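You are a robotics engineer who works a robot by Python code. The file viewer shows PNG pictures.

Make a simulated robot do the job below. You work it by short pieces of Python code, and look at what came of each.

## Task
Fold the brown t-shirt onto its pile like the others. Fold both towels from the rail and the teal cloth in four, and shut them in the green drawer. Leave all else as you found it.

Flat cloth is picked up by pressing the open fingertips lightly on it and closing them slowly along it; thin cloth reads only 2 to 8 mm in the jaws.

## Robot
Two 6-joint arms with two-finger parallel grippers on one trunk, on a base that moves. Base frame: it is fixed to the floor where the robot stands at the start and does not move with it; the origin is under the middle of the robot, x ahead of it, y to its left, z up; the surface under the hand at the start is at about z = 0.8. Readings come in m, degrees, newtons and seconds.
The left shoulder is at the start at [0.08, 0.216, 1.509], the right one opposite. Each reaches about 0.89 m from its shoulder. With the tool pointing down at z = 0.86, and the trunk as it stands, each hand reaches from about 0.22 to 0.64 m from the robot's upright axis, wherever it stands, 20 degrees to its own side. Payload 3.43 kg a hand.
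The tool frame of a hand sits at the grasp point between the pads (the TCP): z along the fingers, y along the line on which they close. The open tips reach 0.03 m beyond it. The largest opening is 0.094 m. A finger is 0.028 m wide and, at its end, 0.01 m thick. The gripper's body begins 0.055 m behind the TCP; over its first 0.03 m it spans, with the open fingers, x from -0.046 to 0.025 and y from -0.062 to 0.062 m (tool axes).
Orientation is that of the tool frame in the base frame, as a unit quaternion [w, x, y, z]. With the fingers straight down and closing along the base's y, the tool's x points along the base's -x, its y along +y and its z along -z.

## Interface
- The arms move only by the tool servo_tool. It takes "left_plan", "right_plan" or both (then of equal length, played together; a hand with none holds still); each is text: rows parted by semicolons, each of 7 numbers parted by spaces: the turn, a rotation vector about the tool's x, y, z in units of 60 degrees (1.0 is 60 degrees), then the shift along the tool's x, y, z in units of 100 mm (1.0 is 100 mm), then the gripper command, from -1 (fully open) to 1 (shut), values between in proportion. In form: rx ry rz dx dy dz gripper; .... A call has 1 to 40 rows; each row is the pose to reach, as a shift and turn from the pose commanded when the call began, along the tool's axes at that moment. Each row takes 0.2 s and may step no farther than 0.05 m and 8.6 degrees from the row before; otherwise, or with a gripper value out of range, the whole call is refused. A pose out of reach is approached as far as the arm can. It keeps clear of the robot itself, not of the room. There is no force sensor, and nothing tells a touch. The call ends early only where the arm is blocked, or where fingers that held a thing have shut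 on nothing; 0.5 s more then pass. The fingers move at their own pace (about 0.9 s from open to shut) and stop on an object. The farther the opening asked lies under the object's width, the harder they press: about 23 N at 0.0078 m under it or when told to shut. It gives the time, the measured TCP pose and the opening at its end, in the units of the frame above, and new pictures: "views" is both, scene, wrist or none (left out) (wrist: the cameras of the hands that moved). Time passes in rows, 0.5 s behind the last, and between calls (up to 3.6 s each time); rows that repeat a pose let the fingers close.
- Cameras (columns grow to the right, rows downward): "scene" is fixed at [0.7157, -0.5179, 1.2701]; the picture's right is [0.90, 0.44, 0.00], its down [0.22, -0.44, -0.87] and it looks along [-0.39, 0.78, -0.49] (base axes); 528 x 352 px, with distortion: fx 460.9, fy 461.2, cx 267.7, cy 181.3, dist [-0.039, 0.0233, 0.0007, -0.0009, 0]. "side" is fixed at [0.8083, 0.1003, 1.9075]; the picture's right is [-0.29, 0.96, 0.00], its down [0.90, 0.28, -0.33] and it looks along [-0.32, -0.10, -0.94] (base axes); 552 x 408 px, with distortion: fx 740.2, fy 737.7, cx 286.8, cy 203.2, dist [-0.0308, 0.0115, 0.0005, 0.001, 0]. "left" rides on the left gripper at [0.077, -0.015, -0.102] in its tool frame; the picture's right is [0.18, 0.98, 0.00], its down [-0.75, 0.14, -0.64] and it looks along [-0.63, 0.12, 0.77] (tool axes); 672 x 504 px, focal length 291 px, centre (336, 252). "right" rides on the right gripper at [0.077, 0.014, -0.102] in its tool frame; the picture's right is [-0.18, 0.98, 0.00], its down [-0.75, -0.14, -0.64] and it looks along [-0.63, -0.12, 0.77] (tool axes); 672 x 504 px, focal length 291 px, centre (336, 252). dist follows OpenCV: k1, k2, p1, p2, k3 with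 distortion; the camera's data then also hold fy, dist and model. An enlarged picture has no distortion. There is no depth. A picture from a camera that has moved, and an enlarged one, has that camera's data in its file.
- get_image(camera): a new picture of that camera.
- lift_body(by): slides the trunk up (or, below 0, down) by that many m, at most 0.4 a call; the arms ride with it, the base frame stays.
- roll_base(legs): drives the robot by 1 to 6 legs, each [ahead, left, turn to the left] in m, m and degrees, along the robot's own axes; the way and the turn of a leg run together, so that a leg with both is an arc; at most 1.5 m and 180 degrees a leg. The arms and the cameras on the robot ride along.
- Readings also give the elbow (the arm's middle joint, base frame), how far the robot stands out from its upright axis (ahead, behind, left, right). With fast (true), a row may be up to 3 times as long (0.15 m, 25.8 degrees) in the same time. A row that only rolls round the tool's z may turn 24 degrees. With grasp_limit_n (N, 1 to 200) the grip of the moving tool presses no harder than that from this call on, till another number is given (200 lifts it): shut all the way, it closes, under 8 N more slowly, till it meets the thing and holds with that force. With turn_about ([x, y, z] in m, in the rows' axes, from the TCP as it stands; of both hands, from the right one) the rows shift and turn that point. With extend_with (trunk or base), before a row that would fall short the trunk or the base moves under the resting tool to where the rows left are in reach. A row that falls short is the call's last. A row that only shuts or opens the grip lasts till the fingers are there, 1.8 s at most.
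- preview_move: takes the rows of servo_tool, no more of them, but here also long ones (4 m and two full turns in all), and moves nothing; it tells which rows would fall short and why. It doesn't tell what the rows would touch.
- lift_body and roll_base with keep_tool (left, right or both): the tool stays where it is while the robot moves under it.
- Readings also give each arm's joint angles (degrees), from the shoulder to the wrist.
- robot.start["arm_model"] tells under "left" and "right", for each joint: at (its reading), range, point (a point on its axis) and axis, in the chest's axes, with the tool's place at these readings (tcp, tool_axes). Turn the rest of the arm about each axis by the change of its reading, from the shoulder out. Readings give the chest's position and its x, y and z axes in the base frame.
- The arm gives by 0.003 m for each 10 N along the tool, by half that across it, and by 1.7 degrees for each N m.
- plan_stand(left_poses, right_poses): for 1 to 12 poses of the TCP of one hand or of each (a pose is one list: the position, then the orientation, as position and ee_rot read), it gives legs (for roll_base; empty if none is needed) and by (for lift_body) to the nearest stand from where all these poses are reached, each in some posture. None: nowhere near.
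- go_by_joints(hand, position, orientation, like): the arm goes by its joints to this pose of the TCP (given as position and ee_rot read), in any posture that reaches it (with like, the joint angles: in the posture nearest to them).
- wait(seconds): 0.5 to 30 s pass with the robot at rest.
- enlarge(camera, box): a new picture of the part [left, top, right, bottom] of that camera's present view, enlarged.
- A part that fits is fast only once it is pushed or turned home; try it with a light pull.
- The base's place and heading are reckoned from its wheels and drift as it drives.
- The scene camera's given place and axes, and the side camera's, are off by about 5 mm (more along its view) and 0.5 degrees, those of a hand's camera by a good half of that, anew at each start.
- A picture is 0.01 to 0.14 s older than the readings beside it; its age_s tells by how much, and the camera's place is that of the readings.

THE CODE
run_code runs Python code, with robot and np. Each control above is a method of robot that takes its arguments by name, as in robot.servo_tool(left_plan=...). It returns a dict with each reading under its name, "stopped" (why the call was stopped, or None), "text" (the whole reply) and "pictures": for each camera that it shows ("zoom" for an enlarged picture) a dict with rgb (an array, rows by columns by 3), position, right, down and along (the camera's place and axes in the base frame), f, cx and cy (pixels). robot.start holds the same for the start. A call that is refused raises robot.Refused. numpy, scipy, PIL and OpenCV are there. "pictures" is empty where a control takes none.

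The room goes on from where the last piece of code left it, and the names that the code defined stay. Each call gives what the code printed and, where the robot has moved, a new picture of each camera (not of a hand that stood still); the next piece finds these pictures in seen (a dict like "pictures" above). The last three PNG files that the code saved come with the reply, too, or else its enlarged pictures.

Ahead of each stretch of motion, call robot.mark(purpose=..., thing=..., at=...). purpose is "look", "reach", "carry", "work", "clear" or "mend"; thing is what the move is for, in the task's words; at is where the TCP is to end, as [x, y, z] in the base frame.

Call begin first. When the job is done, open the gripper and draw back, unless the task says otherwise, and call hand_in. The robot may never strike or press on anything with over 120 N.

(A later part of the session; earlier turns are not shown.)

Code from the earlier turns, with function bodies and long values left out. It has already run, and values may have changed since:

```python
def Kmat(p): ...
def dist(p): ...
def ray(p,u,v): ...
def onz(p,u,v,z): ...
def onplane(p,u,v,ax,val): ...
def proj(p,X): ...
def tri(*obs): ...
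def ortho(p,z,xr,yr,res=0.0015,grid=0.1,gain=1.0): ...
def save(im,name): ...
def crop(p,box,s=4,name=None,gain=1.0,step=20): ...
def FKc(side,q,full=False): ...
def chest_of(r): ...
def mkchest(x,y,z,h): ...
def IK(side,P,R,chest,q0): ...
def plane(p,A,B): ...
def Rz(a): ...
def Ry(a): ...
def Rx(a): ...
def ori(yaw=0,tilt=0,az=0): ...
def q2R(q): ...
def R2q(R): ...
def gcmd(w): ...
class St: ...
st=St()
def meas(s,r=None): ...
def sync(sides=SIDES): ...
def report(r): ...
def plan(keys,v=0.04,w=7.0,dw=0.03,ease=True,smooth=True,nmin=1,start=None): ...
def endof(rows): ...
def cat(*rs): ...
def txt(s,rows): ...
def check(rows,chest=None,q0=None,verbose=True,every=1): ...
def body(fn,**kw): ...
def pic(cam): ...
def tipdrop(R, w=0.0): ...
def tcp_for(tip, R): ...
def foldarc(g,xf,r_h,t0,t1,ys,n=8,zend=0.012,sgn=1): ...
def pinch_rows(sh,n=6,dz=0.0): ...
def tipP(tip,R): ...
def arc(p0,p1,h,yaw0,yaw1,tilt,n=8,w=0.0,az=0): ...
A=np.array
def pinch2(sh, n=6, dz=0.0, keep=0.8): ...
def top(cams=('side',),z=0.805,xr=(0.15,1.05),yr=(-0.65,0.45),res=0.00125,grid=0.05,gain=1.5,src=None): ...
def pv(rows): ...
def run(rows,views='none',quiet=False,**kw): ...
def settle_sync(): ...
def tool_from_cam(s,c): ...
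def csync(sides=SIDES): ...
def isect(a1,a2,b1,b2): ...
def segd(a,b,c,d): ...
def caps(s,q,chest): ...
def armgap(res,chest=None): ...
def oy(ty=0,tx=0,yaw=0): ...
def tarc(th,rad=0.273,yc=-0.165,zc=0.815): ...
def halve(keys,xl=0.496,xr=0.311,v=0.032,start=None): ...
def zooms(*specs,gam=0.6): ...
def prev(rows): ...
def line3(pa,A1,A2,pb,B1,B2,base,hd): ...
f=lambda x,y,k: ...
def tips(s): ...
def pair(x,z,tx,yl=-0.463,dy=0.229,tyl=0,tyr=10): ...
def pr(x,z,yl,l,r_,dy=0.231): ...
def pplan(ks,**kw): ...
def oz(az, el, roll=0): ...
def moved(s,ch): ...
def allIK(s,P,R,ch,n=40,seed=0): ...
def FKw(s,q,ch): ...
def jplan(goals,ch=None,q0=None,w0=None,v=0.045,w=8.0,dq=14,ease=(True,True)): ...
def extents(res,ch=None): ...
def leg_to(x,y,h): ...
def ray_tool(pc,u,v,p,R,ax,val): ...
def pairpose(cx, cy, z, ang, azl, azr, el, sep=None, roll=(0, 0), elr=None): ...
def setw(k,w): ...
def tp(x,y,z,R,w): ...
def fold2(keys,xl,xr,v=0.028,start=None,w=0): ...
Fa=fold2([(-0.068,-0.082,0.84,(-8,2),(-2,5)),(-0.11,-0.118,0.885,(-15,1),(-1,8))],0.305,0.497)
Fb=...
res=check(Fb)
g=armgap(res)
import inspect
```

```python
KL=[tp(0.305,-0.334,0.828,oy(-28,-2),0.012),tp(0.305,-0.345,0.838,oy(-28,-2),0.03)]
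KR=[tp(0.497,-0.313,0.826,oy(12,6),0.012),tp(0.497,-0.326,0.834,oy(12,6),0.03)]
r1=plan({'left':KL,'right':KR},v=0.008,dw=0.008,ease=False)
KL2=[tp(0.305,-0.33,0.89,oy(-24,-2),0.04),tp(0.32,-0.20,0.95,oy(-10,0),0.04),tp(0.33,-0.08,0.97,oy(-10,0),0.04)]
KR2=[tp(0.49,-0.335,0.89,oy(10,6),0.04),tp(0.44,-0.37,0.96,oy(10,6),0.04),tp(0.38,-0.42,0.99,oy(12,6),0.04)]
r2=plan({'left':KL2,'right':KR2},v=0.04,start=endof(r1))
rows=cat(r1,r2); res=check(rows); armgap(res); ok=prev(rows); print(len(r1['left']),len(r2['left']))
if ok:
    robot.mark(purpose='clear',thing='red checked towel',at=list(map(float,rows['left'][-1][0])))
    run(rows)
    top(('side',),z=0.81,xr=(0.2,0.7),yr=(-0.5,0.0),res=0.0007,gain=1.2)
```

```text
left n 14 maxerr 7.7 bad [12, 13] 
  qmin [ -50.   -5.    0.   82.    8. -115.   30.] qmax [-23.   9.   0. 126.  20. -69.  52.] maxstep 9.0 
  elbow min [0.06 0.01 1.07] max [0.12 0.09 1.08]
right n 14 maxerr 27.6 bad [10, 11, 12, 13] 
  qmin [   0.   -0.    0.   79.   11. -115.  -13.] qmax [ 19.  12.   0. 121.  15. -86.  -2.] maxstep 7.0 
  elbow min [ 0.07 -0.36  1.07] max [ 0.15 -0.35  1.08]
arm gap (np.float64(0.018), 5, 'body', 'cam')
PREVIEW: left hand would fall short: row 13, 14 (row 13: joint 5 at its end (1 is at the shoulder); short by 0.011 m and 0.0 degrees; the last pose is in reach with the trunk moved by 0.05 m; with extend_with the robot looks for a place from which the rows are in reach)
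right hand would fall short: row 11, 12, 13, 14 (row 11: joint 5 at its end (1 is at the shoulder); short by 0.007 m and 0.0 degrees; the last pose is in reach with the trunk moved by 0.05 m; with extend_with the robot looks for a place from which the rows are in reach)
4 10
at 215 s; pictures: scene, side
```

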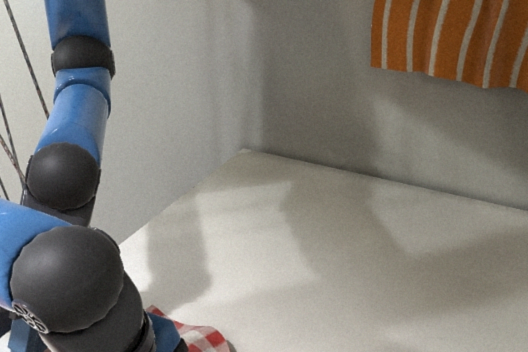

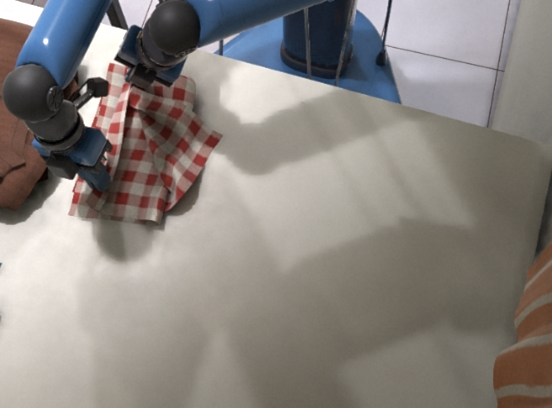

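```python
KL2=[tp(0.305,-0.33,0.88,oy(-24,0),0.04),tp(0.32,-0.20,0.92,oy(-10,6),0.04),tp(0.33,-0.09,0.93,oy(-10,10),0.04)]
KR2=[tp(0.49,-0.335,0.88,oy(10,8),0.04),tp(0.45,-0.36,0.935,oy(10,14),0.04),tp(0.41,-0.40,0.965,oy(12,20),0.04)]
r2=plan({'left':KL2,'right':KR2},v=0.04,start=endof(r1))
rows=cat(r1,r2); res=check(rows); armgap(res); ok=prev(rows); print(len(r1['left']),len(r2['left']))
if ok:
    robot.mark(purpose='clear',thing='red checked towel',at=list(map(float,rows['left'][-1][0])))
    run(rows)
    top(('side',),z=0.81,xr=(0.2,0.7),yr=(-0.5,0.0),res=0.0007,gain=1.2)
```

```text
left n 13 maxerr 0.0 bad [] 
  qmin [ -51.  -12.    0.   82.    3. -101.   32.] qmax [-29.   9.   0. 125.  20. -69.  53.] maxstep 8.0 
  elbow min [0.03 0.01 1.07] max [0.12 0.11 1.08]
right n 13 maxerr 0.0 bad [] 
  qmin [   0.   -5.    0.   79.   11. -102.  -11.] qmax [ 18.  12.   0. 123.  18. -86.  -2.] maxstep 9.0 
  elbow min [ 0.05 -0.35  1.07] max [ 0.15 -0.35  1.08]
arm gap (np.float64(0.016), 5, 'body', 'cam')
PREVIEW: every row is in reach
4 9
t 218.4 stopped: None base [-0.0281, -0.1243, -1.8] chest [-0.0306, -0.1252, 1.4296]
  left [ 0.3243 -0.0842  0.9585] err mm [-0.5  0.7 -0.6] deg 0.3 w 0.04 q [-28.5, -11.7, 0.0, 124.7, 3.6, -99.3, 32.0] el [0.025, 0.106, 1.067]
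  right [ 0.3998 -0.4059  0.9931] err mm [ 0.1 -0.   0.5] deg 0.4 w 0.0406 q [17.7, -4.7, 0.0, 122.6, 17.8, -101.8, -11.7] el [0.049, -0.346, 1.066]
at 218 s; pictures: scene, right, left, side, top_side.png
```

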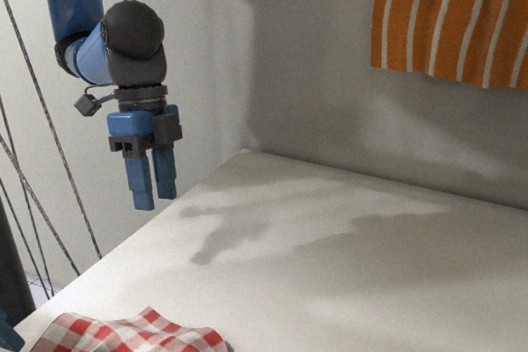

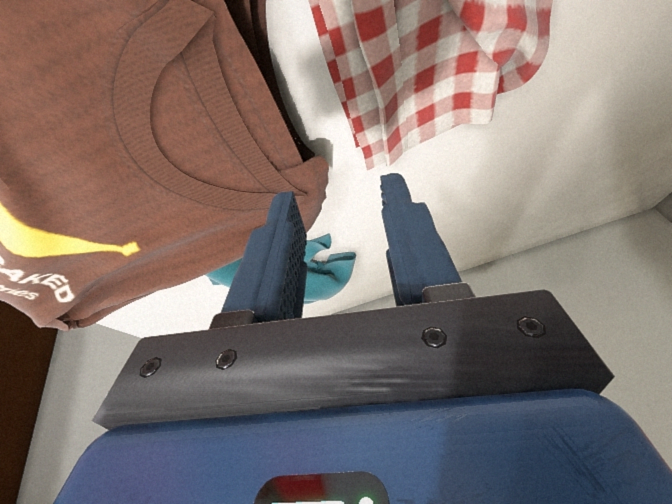

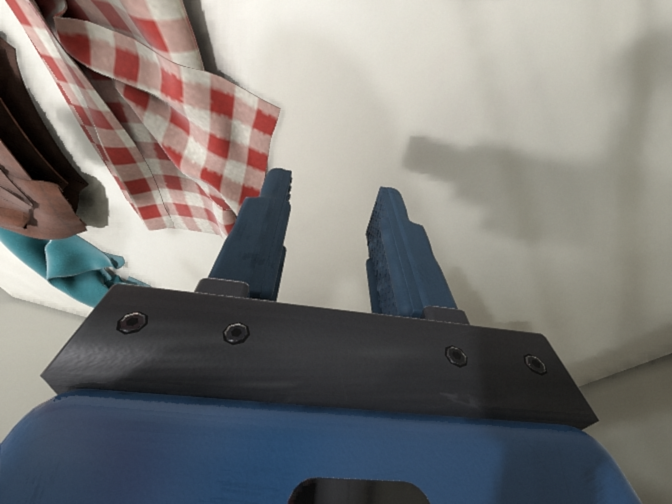

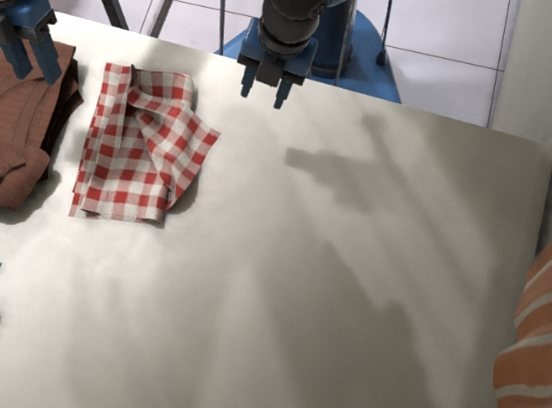

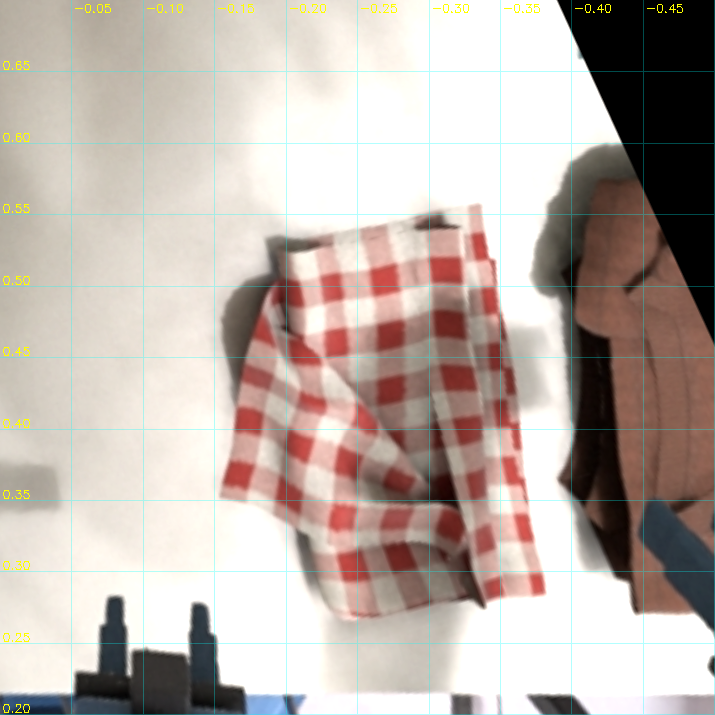

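```python
Z=zooms(('side',[60,50,240,230]),('left',[0,0,330,250]),('right',[290,0,580,200]),gam=0.8)
```

```text
at 218 s; pictures: z0.png, z1.png, z2.png
```

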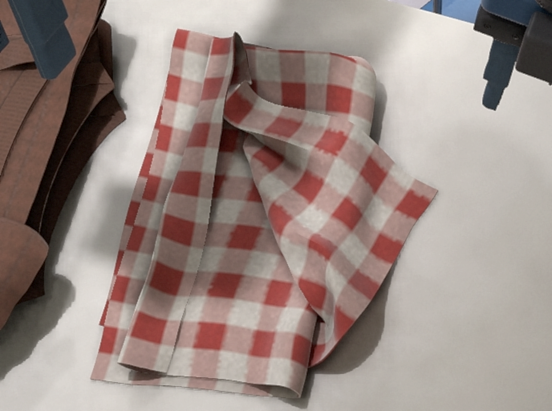

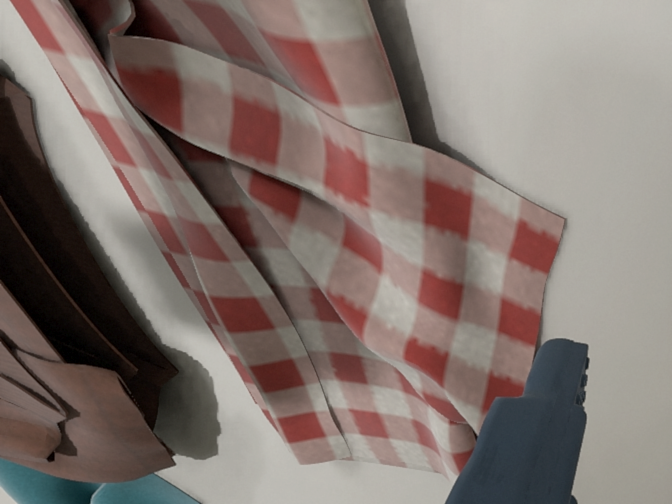

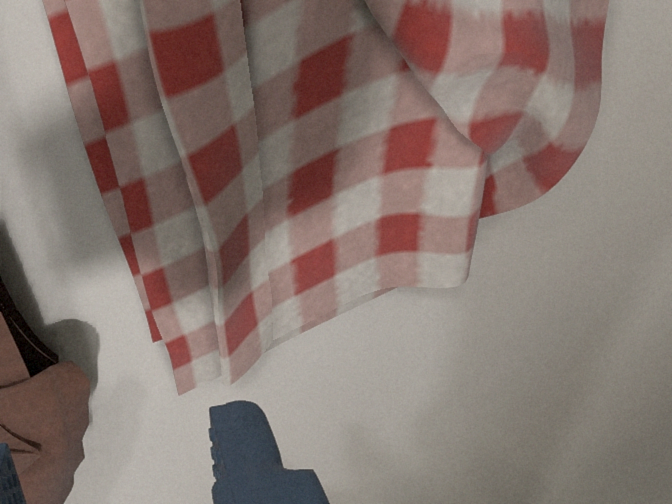

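```python
print('strip corner',tri((Z[0],166,372),(Z[1],350,459),(Z[2],268,347)))
print('crease far',tri((Z[0],119,362),(Z[1],300,463),(Z[2],230,384)))
print('top corner',tri((Z[0],437,191),(Z[1],566,219)))
print('L2 corner',tri((Z[0],91,379),(Z[2],180,394)))
print('L1 corner',tri((Z[0],99,324),(Z[2],154,342)))
print('L3 fold far',tri((Z[0],303,397),(Z[2],466,286)))
print('near twist',tri((Z[0],226,95),(Z[1],112,38)))
for n,(u,v) in dict(strip_mid=(207,240),crease_mid=(165,225),strip_near=(223,125),nr=(178,29),nr2=(236,32),nl=(372,62),hem1=(395,255),hem2=(345,338),side1=(380,147),side2=(340,122)).items(): print(n,onz(Z[0],u,v,0.808).round(3))
```

```text
strip corner (array([ 0.5381, -0.2931,  0.8118]), [0.0058, 0.0044, 0.0019])
crease far (array([ 0.5422, -0.3203,  0.8238]), [0.0043, 0.0046, 0.0005])
top corner (array([ 0.3495, -0.1576,  0.8028]), [0.0029, 0.0029])
L2 corner (array([ 0.5575, -0.3393,  0.8032]), [0.0015, 0.0015])
L1 corner (array([ 0.5182, -0.3496,  0.8035]), [0.0015, 0.0015])
L3 fold far (array([ 0.5323, -0.1917,  0.8179]), [0.0041, 0.0041])
near twist (array([ 0.3246, -0.3277,  0.8164]), [0.0049, 0.0049])
strip_mid [ 0.437 -0.298  0.808]
crease_mid [ 0.435 -0.331  0.808]
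strip_near [ 0.348 -0.32   0.808]
nr [ 0.284 -0.381  0.808]
nr2 [ 0.273 -0.339  0.808]
nl [ 0.267 -0.233  0.808]
hem1 [ 0.408 -0.166  0.808]
hem2 [ 0.478 -0.178  0.808]
side1 [ 0.331 -0.204  0.808]
side2 [ 0.321 -0.239  0.808]
at 218 s; pictures: none, as the robot has not moved
```

```python
csync()
Rr=ori(92,0); Rl=ori(33.5,0)
kR=[tp(0.44,-0.33,0.92,ori(45,8),0.07),tp(0.468,-0.278,0.85,Rr,0.09),tp(0.468,-0.278,0.8085,Rr,0.09)]
kL=[tp(0.335,-0.10,0.915,ori(12,6),0.036),tp(0.342,-0.12,0.89,ori(25,2),0.033),tp(0.345,-0.13,0.88,ori(28,0),0.033)]
r1=plan({'left':kL,'right':kR},v=0.035,w=8)
r2=plan({'left':[tp(0.352,-0.15,0.865,Rl,0.033),tp(0.358,-0.168,0.85,Rl,0.033)],'right':[tp(0.466,-0.32,0.8085,Rr,0.09),tp(0.464,-0.362,0.809,Rr,0.09)]},v=0.016,start=endof(r1))
r3=plan({'left':[r2['left'][-1]]*2,'right':[tp(0.464,-0.365,0.86,Rr,0.09),tp(0.45,-0.39,0.93,ori(80,10),0.08)]},v=0.04,start=endof(r2))
rows=cat(r1,r2,r3); res=check(rows); armgap(res); ok=prev(rows); print([len(r['left']) for r in (r1,r2,r3)])
```

```text
csync left [-0.6  0.6 -0.6]
csync right [ 0.1 -0.2  0.9]
left n 27 maxerr 0.0 bad [] 
  qmin [ -38.  -11.    0.   93.   -4. -107.   33.] qmax [-29.   6.   0. 124.   3. -99.  74.] maxstep 3.0 
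  elbow min [0.03 0.04 1.07] max [0.11 0.11 1.07]
right n 27 maxerr 0.0 bad [] 
  qmin [ -11.   -4.    0.   77.   -0. -104.  -95.] qmax [ 16.  12.   0. 122.  16. -89. -14.] maxstep 9.0 
  elbow min [ 0.05 -0.35  1.07] max [ 0.15 -0.33  1.08]
arm gap (np.float64(0.062), 15, 'cam', 'fore')
PREVIEW: every row is in reach
[15, 7, 5]
at 218 s; pictures: scene, side
```

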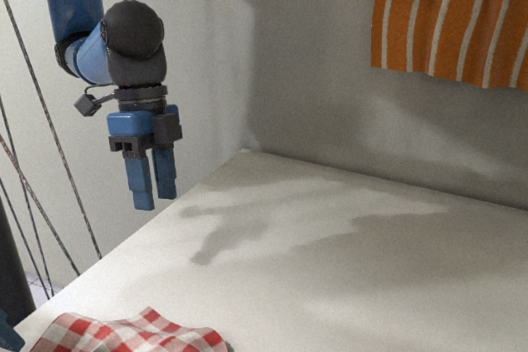

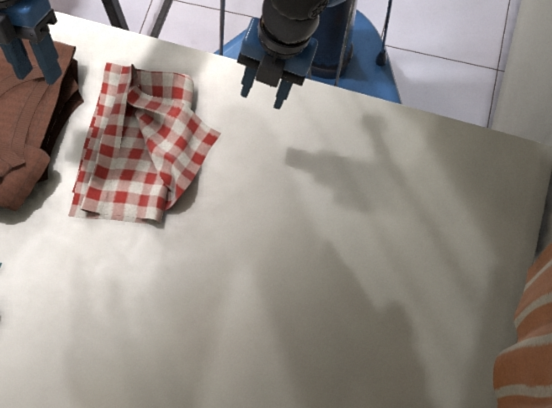

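```python
robot.mark(purpose='mend',thing='red checked towel',at=list(map(float,r2['right'][-1][0])))
run(r1)
```

```text
t 221.8 stopped: None base [-0.0281, -0.1243, -1.8] chest [-0.0302, -0.1253, 1.4296]
  left [ 0.346  -0.1303  0.9096] err mm [ 1.  -0.3 -0.4] deg 0.3 w 0.034 q [-35.1, 1.5, 0.0, 103.5, -0.1, -105.1, 65.3] el [0.094, 0.06, 1.068]
  right [ 0.4688 -0.2783  0.8376] err mm [ 0.8 -0.3 -0.9] deg 0.3 w 0.0894 q [-10.6, 12.4, 0.0, 76.9, 0.0, -89.2, -83.1] el [0.155, -0.326, 1.084]
at 222 s; pictures: scene, right, left, side
```

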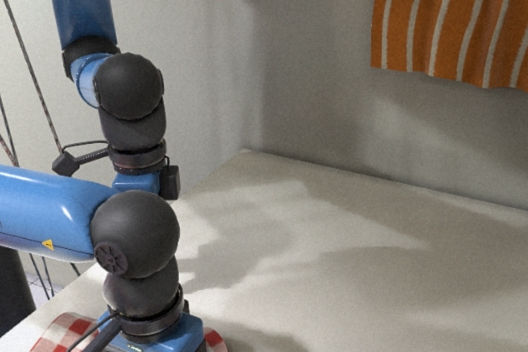

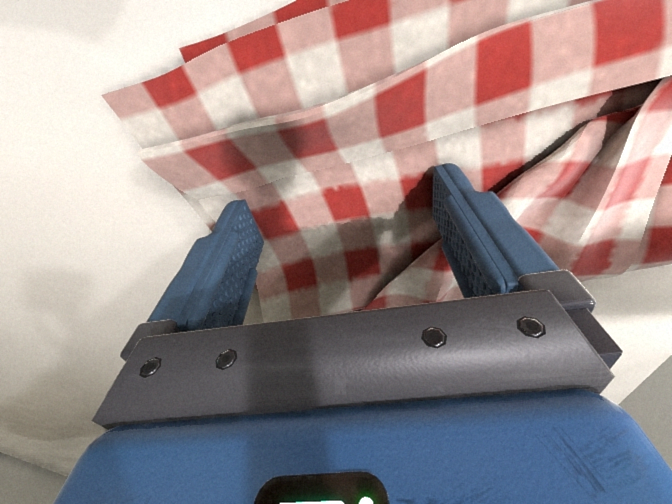

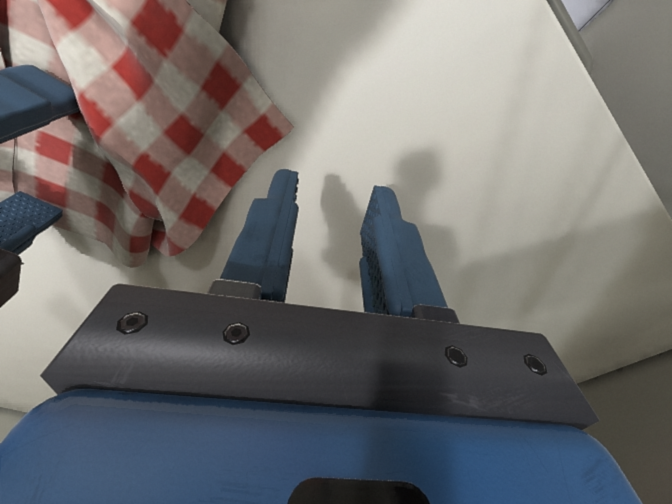

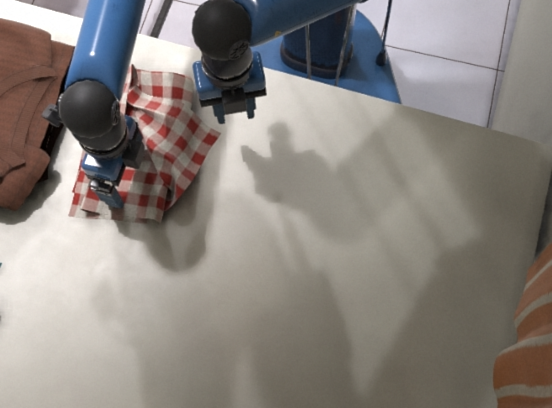

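```python
print('corner',onz(seen['left'],293,127,0.802))
run(cat(r2,r3))
Z=zooms(('side',[50,50,240,240]),gam=0.8)
```

```text
corner [ 0.3523 -0.1623  0.802 ]
t 224.6 stopped: None base [-0.0281, -0.1243, -1.8] chest [-0.0302, -0.1254, 1.4296]
  left [ 0.3587 -0.1686  0.8796] err mm [ 0.7 -0.6 -0.4] deg 0.2 w 0.034 q [-38.3, 6.2, 0.0, 92.5, 0.2, -98.6, 73.9] el [0.115, 0.039, 1.073]
  right [ 0.4449 -0.3906  0.9592] err mm [ 0.1 -0.6 -0.3] deg 0.3 w 0.0814 q [5.4, 4.1, 0.0, 109.0, 1.3, -103.1, -86.7] el [0.105, -0.351, 1.071]
at 225 s; pictures: scene, right, left, side, z0.png
```

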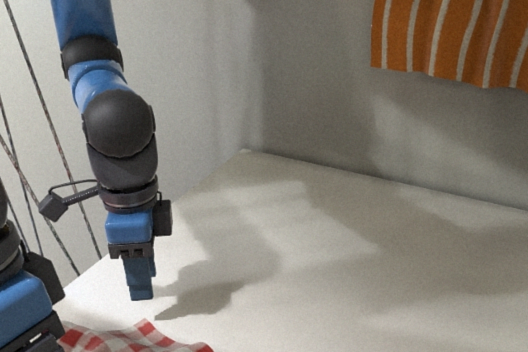

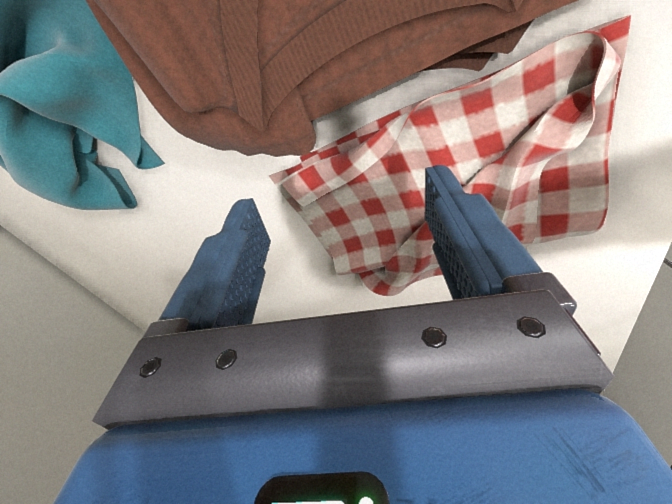

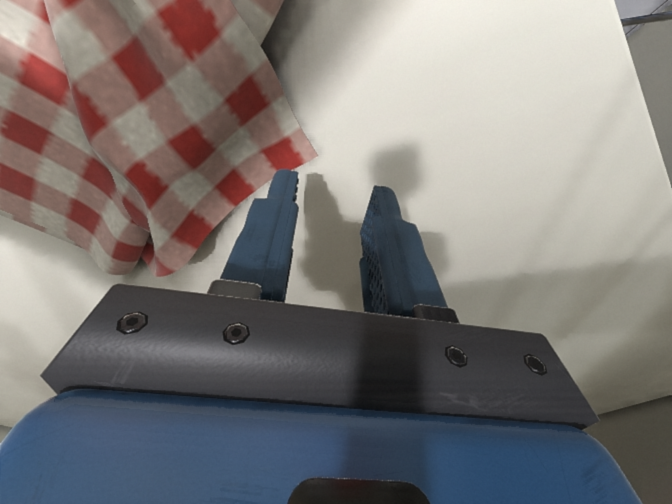

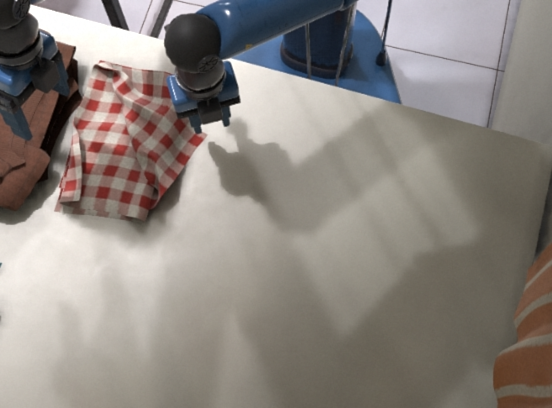

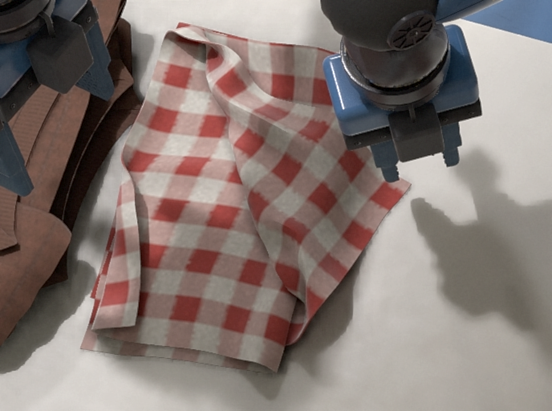

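```python
print('corner',onz(seen['left'],317,155,0.802),onz(Z[0],411,186,0.802))
for n,(u,v) in dict(L2c=(81,349),L3c=(135,325),crease=(92,330),L1c=(91,295),foldfar=(278,372),hemin=(300,345),nr=(178,24),twist=(210,70),edge=(122,160)).items(): print(n,onz(Z[0],u,v,0.808).round(3))
print(onz(seen['left'],262,43,0.803),onz(seen['left'],165,275,0.81))
top(('side','right'),z=0.808,xr=(0.2,0.7),yr=(-0.5,0.0),res=0.0007,gain=1.2)
```

```text
corner [ 0.3618 -0.1822  0.802 ] [ 0.3602 -0.1741  0.802 ]
L2c [ 0.557 -0.36   0.808]
L3c [ 0.528 -0.33   0.808]
crease [ 0.541 -0.358  0.808]
L1c [ 0.516 -0.37   0.808]
foldfar [ 0.531 -0.216  0.808]
hemin [ 0.507 -0.208  0.808]
nr [ 0.284 -0.394  0.808]
twist [ 0.315 -0.355  0.808]
edge [ 0.407 -0.391  0.808]
[ 0.3381 -0.2399  0.803 ] [ 0.5206 -0.2064  0.81  ]
at 225 s; pictures: top_side.png, top_right.png
```

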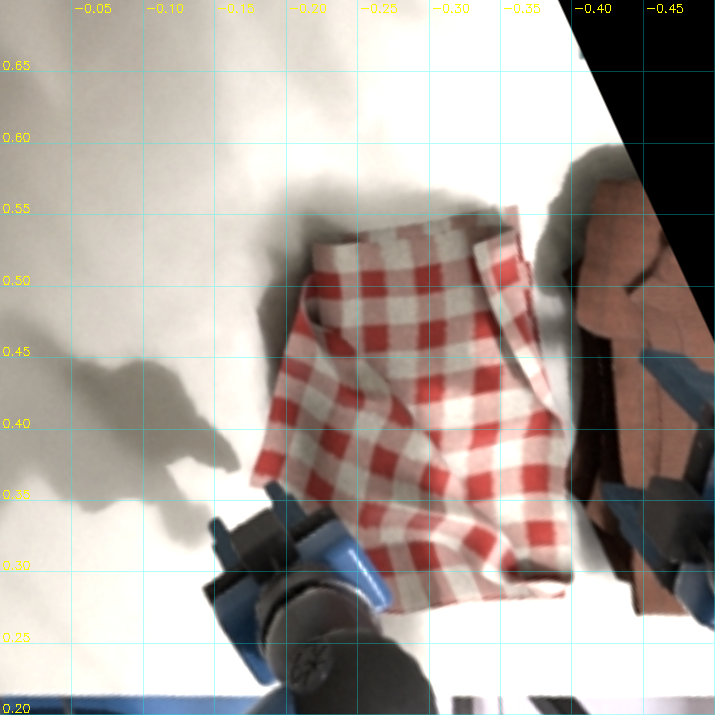

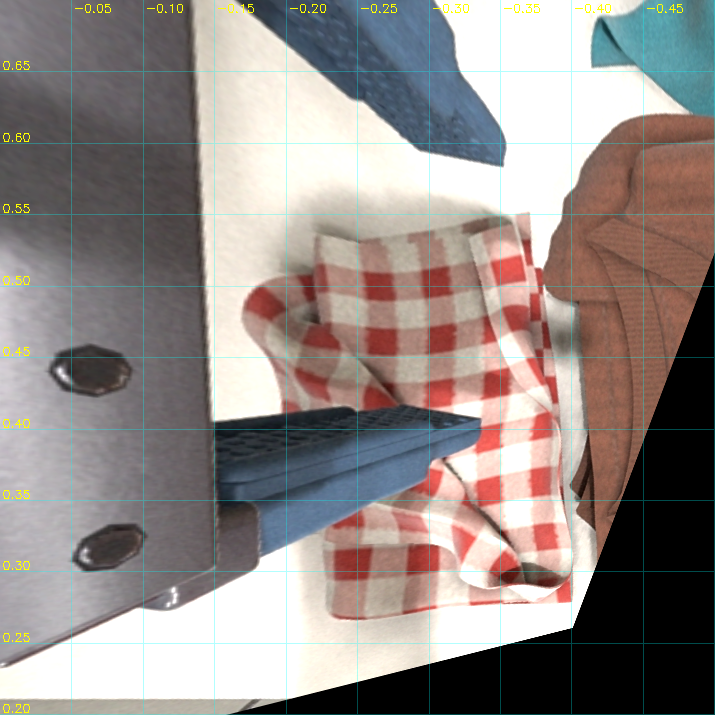

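```python
csync()
Rl=ori(32,0)
r1=plan({'left':[tp(0.369,-0.193,0.825,Rl,0.033),tp(0.370,-0.195,0.7995,Rl,0.033)]},v=0.016)
sv=(st.cmd['left'],st.w['left']); st.cmd['left']=r1['left'][-1][:2]
rp=pinch2({'left':(0.52,-0.85)},n=5,keep=0.5); st.cmd['left']=sv[0]
L=r1['left']+rp['left']
rr=plan({'right':[tp(0.51,-0.45,0.95,ori(80,18),0.06),tp(0.59,-0.51,0.96,ori(80,26),0.04)]},v=0.025)
R_=rr['right']+[rr['right'][-1]]*(len(L)-len(rr['right'])); print(len(L),len(rr['right']))
rows={'left':L,'right':R_}; res=check(rows); armgap(res); ok=prev(rows)
if ok:
    robot.mark(purpose='mend',thing='red checked towel',at=list(map(float,L[-1][0])))
    run(rows)
```

```text
csync left [ 1.4 -0.8 -0.4]
csync right [-1.1 -0.6 -0.5]
12 9
left n 12 maxerr 0.0 bad [] 
  qmin [-40.   7.   0.  75.   0. -98.  74.] qmax [-39.  12.   0.  91.   0. -88.  74.] maxstep 3.0 
  elbow min [0.12 0.01 1.07] max [0.14 0.03 1.08]
right n 12 maxerr 0.0 bad [] 
  qmin [   7.    5.    0.   88.    2. -102.  -99.] qmax [ 19.  21.   0. 109.   9. -84. -88.] maxstep 4.0 
  elbow min [ 0.11 -0.4   1.07] max [ 0.19 -0.35  1.1 ]
arm gap (np.float64(0.126), 0, 'body', 'body')
PREVIEW: every row is in reach
t 227.3 stopped: None base [-0.0281, -0.1242, -1.8] chest [-0.0312, -0.1249, 1.4297]
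  left [ 0.3735 -0.2008  0.8321] err mm [-0.9  1.2  2.6] deg 0.3 w 0.0022 q [-40.5, 12.1, 0.0, 76.2, -0.2, -88.3, 74.5] el [0.14, 0.012, 1.083]
  right [ 0.578  -0.5095  0.9868] err mm [ 1.2  0.5 -0.2] deg 0.2 w 0.0394 q [18.6, 20.9, 0.0, 87.7, 9.0, -84.3, -99.5] el [0.196, -0.401, 1.105]
at 227 s; pictures: scene, right, left, side
```

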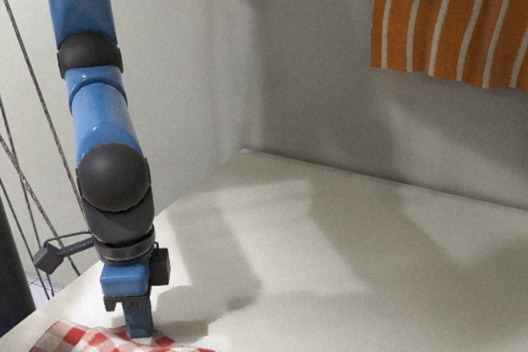

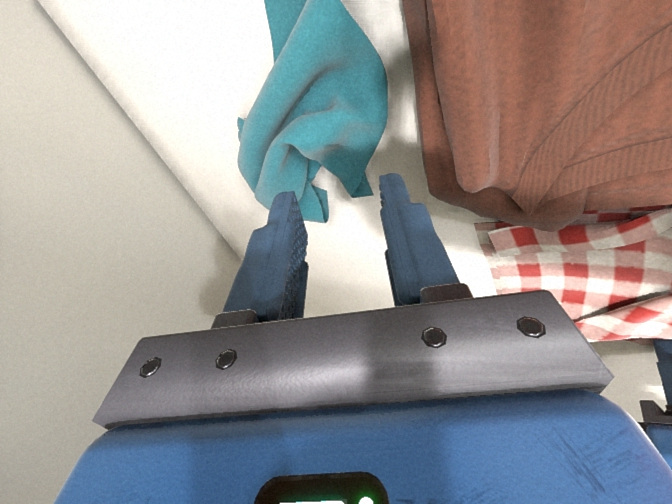

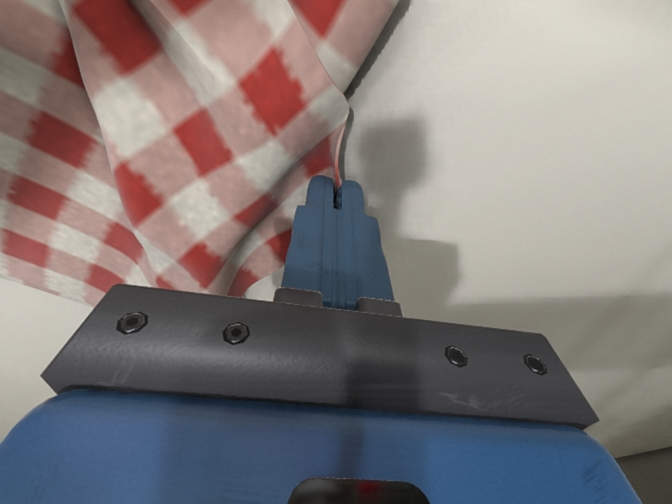

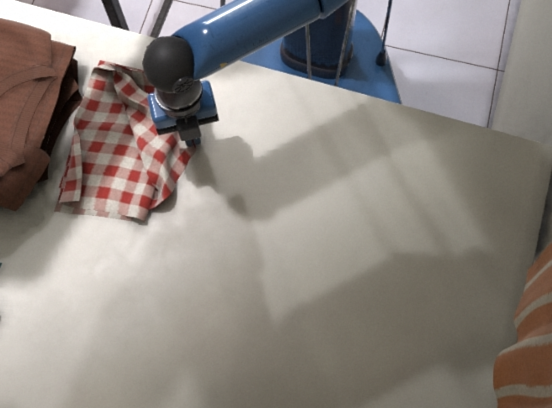

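```python
p0=tips('left'); p1=A([0.497,-0.345,0.828])
ks=arc(p0,p1,0.072,32,38,[0,14,26,33],n=8,az=-50)
rows=plan({'left':ks},v=0.026)
res=check(rows); armgap(res); ok=prev(rows)
if ok:
    robot.mark(purpose='mend',thing='red checked towel',at=list(map(float,rows['left'][-1][0])))
    run(rows)
```

```text
left n 11 maxerr 0.0 bad [] 
  qmin [-41.   9.   0.  56.   0. -88.  74.] qmax [-40.  25.   0.  89.   5. -47.  79.] maxstep 8.0 
  elbow min [ 0.13 -0.04  1.08] max [0.19 0.02 1.12]
arm gap (np.float64(0.107), 6, 'cam', 'fore')
PREVIEW: every row is in reach
t 230.0 stopped: None base [-0.0281, -0.1243, -1.8] chest [-0.0302, -0.1253, 1.4296]
  left [ 0.4865 -0.3314  0.8525] err mm [ 0.   1.1 -0.7] deg 0.4 w 0.002 q [-41.1, 24.4, 0.0, 56.0, 4.8, -48.1, 79.1] el [0.191, -0.038, 1.115]
  right [ 0.5786 -0.5098  0.9863] err mm [ 1.8  0.2 -0.7] deg 0.2 w 0.0394 q [18.6, 20.9, 0.0, 87.7, 9.0, -84.3, -99.5] el [0.196, -0.401, 1.105]
at 230 s; pictures: scene, left, side
```

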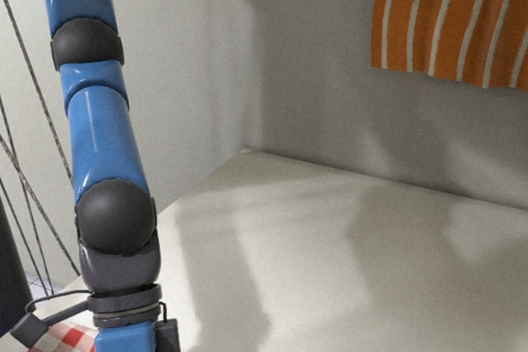

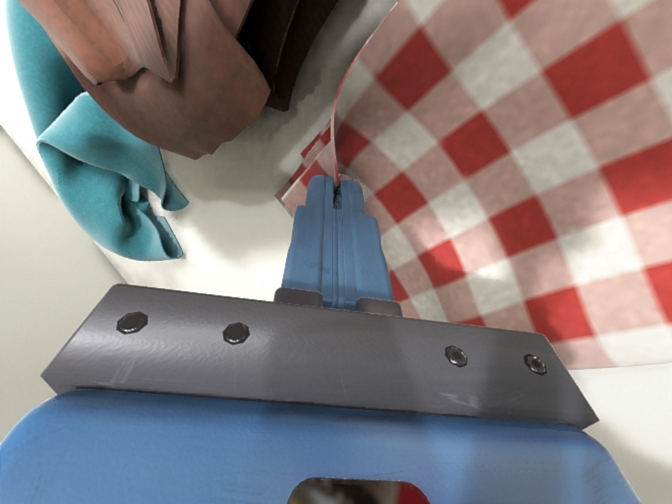

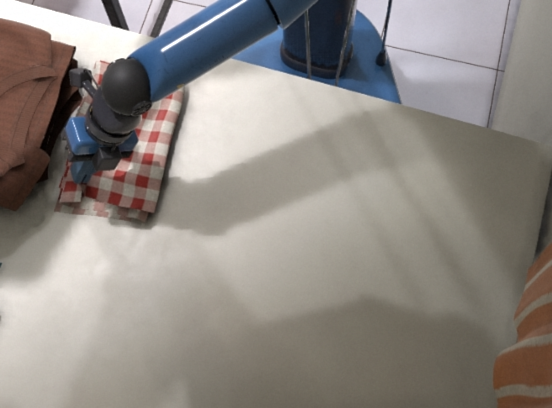

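```python
pR=pic('right'); pL=pic('left')
Z=zooms(('right',[180,0,480,225]),('left',[0,0,300,280]),gam=0.8)
save(ortho(pR,0.81,(0.55,0.95),(-0.72,-0.32),res=0.0006,grid=0.05,gain=1.1),'o.png')
```

```text
at 230 s; pictures: z0.png, z1.png, o.png
```

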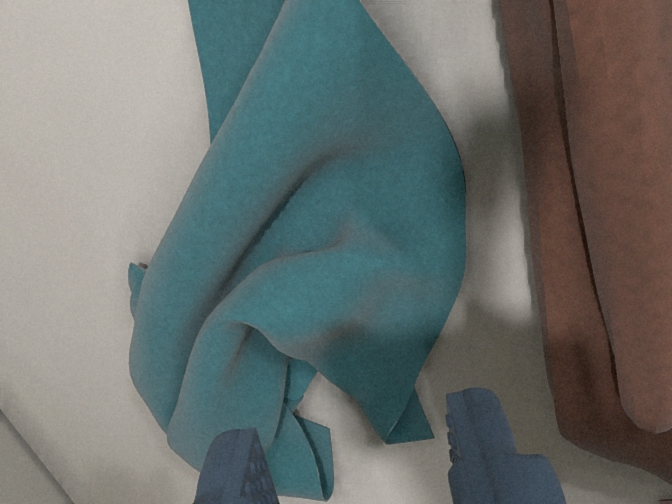

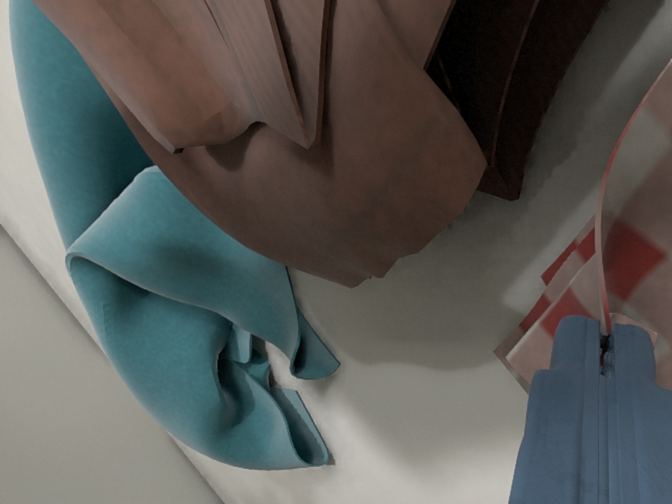

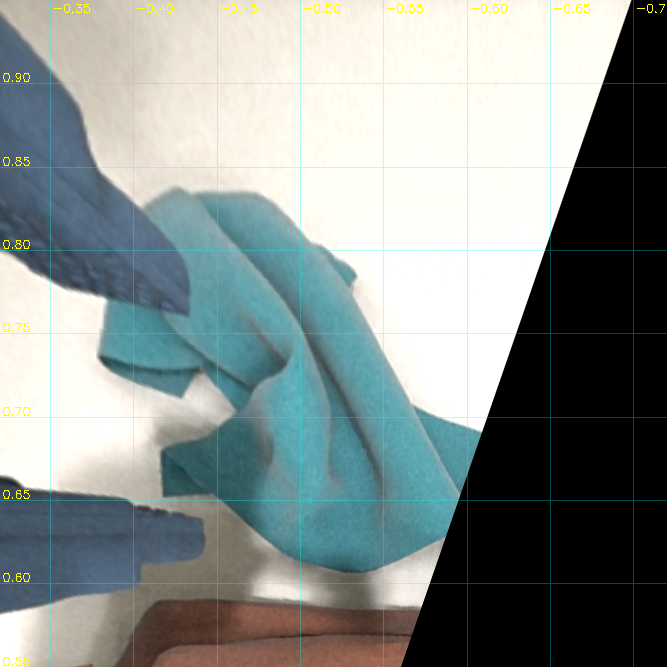

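```python
Z=zooms(('right',[225,110,385,230]),('left',[20,80,200,270]),gam=0.6)
```

```text
at 230 s; pictures: z0.png, z1.png
```

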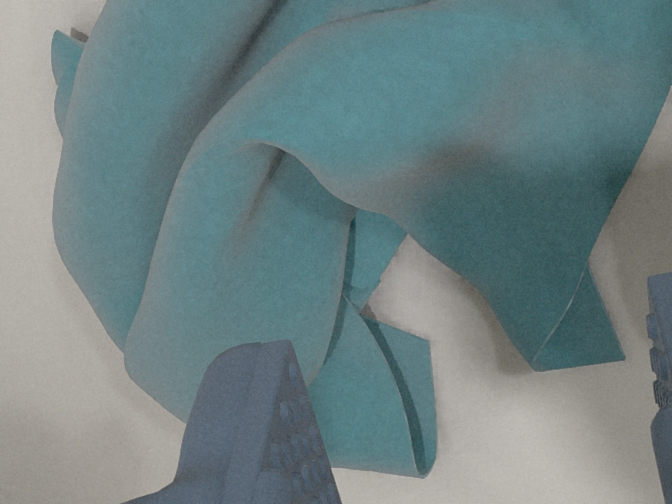

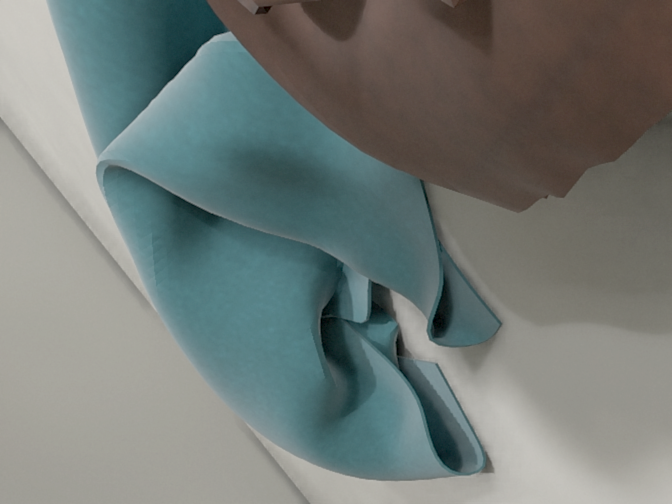

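```python
csync(('right',))
Rl=st.cmd['left'][1]
r1=plan({'left':[tp(0.504,-0.352,0.827,Rl,0.008),tp(0.520,-0.364,0.829,Rl,0.022)]},v=0.008,dw=0.008,ease=False)
r2=plan({'left':[tp(0.522,-0.360,0.87,Rl,0.03),tp(0.53,-0.27,0.95,ori(32,26,-35),0.04),tp(0.55,-0.20,0.965,ori(32,24,-25),0.04)]},v=0.04,start=endof(r1))
L=r1['left']+r2['left']
rr=plan({'right':[tp(0.595,-0.62,0.955,ori(70,28,-20),0.04)]},v=0.015)['right']; print(len(L),len(rr))
n=max(len(L),len(rr)); rows={'left':L+[L[-1]]*(n-len(L)),'right':rr+[rr[-1]]*(n-len(rr))}
res=check(rows); armgap(res); ok=prev(rows)
if ok:
    robot.mark(purpose='clear',thing='red checked towel',at=list(map(float,L[-1][0])))
    run(rows)
    Z=zooms(('side',[40,50,230,240]),gam=0.8)
    pR=pic('right'); save(ortho(pR,0.808,(0.55,0.95),(-0.78,-0.35),res=0.0006,grid=0.05,gain=1.1),'o.png')
```

```text
csync right [ 0.6  0.1 -1. ]
12 9
left n 12 maxerr 0.0 bad [] 
  qmin [-41.  21.   0.  44.  -3. -86.  63.] qmax [-29.  32.   0.  89.   6. -43.  79.] maxstep 10.0 
  elbow min [ 0.19 -0.06  1.1 ] max [0.22 0.   1.14]
right n 12 maxerr 0.0 bad [] 
  qmin [  19.   21.    0.   78.    4.  -84. -100.] qmax [ 26.  26.   0.  87.   9. -77. -98.] maxstep 1.0 
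  elbow min [ 0.2  -0.43  1.1 ] max [ 0.21 -0.4   1.12]
arm gap (np.float64(0.128), 6, 'cam', 'fore')
PREVIEW: every row is in reach
t 232.7 stopped: None base [-0.0281, -0.1243, -1.8] chest [-0.03, -0.1254, 1.4296]
  left [ 0.5394 -0.1947  0.9918] err mm [ 0.5  0.1 -0.6] deg 0.4 w 0.0396 q [-29.4, 21.3, 0.0, 88.8, -2.6, -86.6, 63.1] el [0.199, 0.001, 1.106]
  right [ 0.583  -0.6149  0.9828] err mm [1.2 0.3 1.3] deg 0.5 w 0.0394 q [25.9, 26.0, 0.0, 78.6, 3.4, -76.6, -97.7] el [0.212, -0.433, 1.12]
at 233 s; pictures: scene, right, left, side, z0.png, o.png
```

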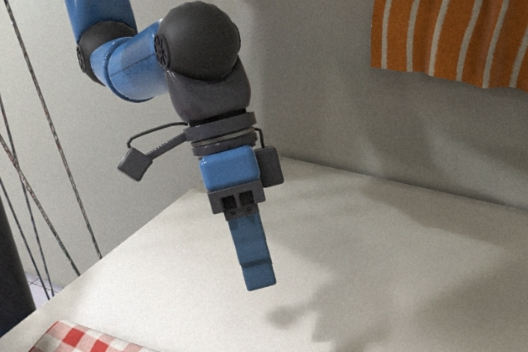

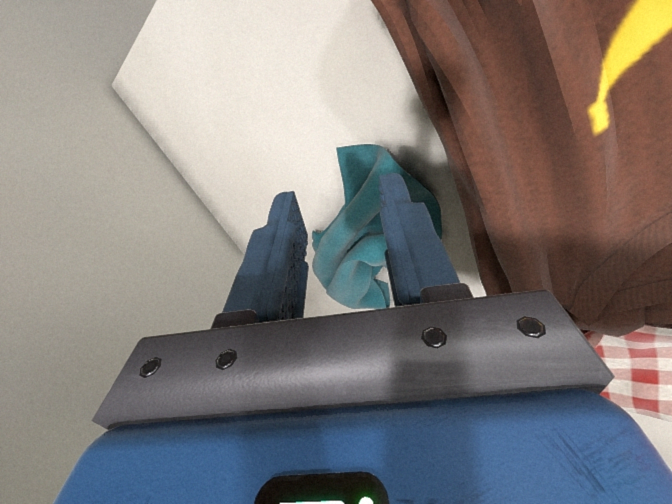

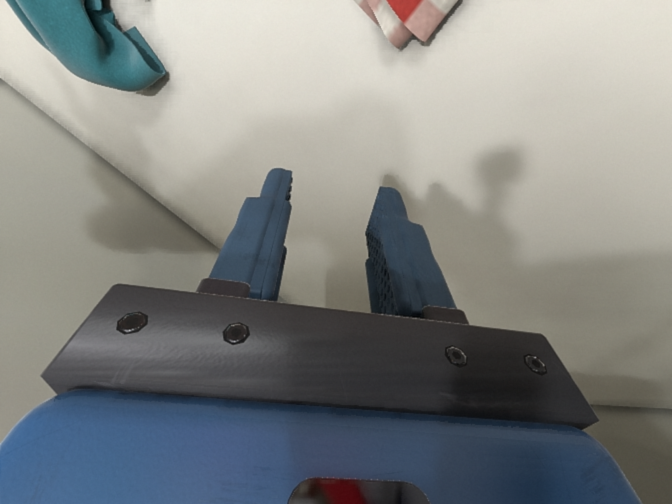

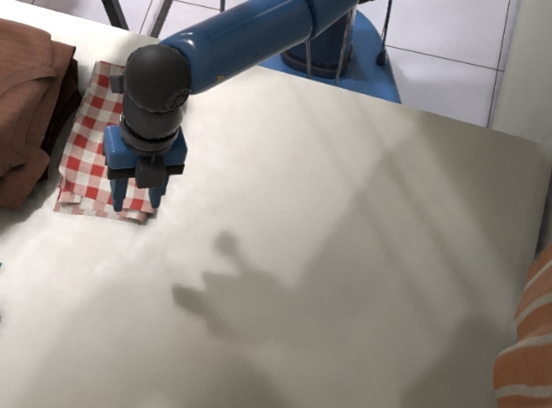

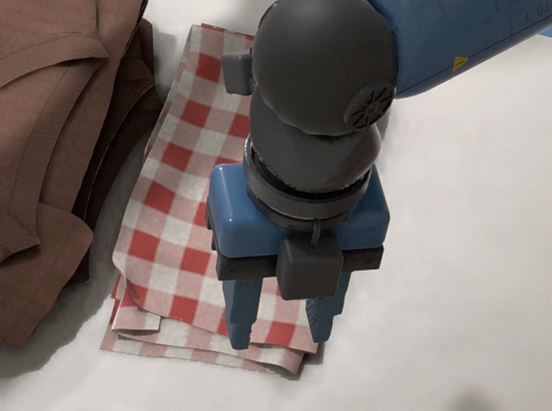

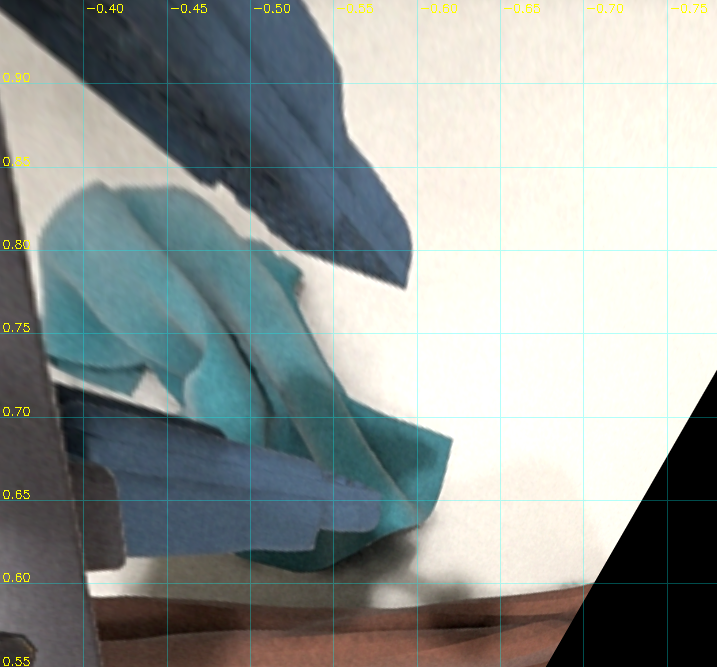

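```python
Z=zooms(('right',[310,120,430,215]),gam=0.7)
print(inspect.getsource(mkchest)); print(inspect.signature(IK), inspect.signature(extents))
print(st.last['text'][-900:])
for base in [(0.0,-0.235,-12),(0.01,-0.24,-12)]:
  for cz in (1.33,1.28,1.24):
    ch=mkchest(*base,cz)
    for tl in (0,8,15):
        out=[]
        for s,xy,yaw in (('left',(0.655,-0.42),0),('right',(0.675,-0.607),-22)):
            R=ori(yaw,tl,-30 if s=='left' else -15); q,e=IK(s,tipP([*xy,0.80],R),R,ch,np.array(st.last[s+'_joint angles'])); out.append((round(e,1),q.round().tolist()))
        print(base,cz,tl,out)
```

```text
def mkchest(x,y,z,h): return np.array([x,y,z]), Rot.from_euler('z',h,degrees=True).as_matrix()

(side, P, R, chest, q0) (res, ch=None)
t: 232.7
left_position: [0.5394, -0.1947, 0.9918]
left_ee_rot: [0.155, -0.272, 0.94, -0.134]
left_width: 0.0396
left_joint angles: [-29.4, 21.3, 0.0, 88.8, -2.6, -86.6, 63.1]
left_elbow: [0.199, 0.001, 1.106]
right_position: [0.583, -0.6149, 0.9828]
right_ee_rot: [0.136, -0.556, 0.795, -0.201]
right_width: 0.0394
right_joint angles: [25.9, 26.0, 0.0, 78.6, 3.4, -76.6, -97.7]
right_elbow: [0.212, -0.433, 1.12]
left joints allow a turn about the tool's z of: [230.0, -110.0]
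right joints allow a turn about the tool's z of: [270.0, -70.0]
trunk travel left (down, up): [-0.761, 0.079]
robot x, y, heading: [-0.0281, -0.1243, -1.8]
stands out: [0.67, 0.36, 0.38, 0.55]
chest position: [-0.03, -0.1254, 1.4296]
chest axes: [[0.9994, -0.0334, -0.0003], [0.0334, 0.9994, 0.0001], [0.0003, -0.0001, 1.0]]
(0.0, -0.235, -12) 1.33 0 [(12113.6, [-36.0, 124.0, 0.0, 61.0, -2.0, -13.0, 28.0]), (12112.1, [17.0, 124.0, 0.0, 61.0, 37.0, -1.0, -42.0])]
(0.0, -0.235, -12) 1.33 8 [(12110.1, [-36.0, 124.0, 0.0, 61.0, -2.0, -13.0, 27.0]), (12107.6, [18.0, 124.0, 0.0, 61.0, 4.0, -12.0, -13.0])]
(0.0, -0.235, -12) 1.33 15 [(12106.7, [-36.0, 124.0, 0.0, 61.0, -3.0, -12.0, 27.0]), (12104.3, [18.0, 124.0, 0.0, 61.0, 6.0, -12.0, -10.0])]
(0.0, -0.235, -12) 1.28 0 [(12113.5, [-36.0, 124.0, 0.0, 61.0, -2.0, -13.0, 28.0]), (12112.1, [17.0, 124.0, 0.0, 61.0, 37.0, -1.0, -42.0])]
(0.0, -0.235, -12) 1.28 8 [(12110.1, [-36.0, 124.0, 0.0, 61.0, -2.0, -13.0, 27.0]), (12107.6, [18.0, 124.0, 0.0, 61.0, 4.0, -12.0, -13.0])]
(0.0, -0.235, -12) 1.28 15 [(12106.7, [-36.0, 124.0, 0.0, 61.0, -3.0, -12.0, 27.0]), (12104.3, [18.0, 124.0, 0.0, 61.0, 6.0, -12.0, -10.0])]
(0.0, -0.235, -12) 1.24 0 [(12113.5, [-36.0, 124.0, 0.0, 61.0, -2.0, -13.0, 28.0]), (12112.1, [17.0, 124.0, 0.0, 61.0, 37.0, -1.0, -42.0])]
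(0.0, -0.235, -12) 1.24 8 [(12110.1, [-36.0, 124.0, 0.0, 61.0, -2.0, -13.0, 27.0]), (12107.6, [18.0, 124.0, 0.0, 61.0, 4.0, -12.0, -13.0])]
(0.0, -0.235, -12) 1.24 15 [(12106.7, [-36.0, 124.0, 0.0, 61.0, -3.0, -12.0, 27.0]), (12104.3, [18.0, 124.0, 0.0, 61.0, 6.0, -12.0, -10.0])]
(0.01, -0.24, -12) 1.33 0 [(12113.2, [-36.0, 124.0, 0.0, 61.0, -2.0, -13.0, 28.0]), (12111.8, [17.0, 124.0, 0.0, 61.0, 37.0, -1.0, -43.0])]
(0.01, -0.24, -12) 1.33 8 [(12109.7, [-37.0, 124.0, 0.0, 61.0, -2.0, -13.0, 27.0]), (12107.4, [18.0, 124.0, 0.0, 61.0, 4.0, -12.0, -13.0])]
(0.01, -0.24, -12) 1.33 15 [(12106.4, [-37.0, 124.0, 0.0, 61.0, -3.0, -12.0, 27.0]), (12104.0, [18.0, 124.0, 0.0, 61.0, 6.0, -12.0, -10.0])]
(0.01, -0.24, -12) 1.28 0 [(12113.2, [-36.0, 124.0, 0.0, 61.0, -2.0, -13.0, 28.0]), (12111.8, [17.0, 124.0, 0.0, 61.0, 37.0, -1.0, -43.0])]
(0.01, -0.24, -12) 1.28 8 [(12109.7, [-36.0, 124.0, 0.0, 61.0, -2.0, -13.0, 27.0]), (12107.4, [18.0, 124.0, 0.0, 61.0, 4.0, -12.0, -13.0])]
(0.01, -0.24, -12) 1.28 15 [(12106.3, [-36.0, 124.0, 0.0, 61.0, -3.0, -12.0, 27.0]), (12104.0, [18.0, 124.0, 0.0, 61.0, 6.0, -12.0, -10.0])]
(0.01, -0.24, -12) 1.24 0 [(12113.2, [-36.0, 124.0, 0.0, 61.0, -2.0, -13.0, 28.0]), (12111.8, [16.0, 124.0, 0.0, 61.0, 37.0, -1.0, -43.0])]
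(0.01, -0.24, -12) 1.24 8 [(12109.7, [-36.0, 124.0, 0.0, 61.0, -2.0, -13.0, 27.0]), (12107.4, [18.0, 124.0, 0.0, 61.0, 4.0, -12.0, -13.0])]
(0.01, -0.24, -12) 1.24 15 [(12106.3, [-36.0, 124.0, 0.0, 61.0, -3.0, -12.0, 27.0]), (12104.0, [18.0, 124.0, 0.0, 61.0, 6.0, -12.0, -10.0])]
at 233 s; pictures: z0.png
```

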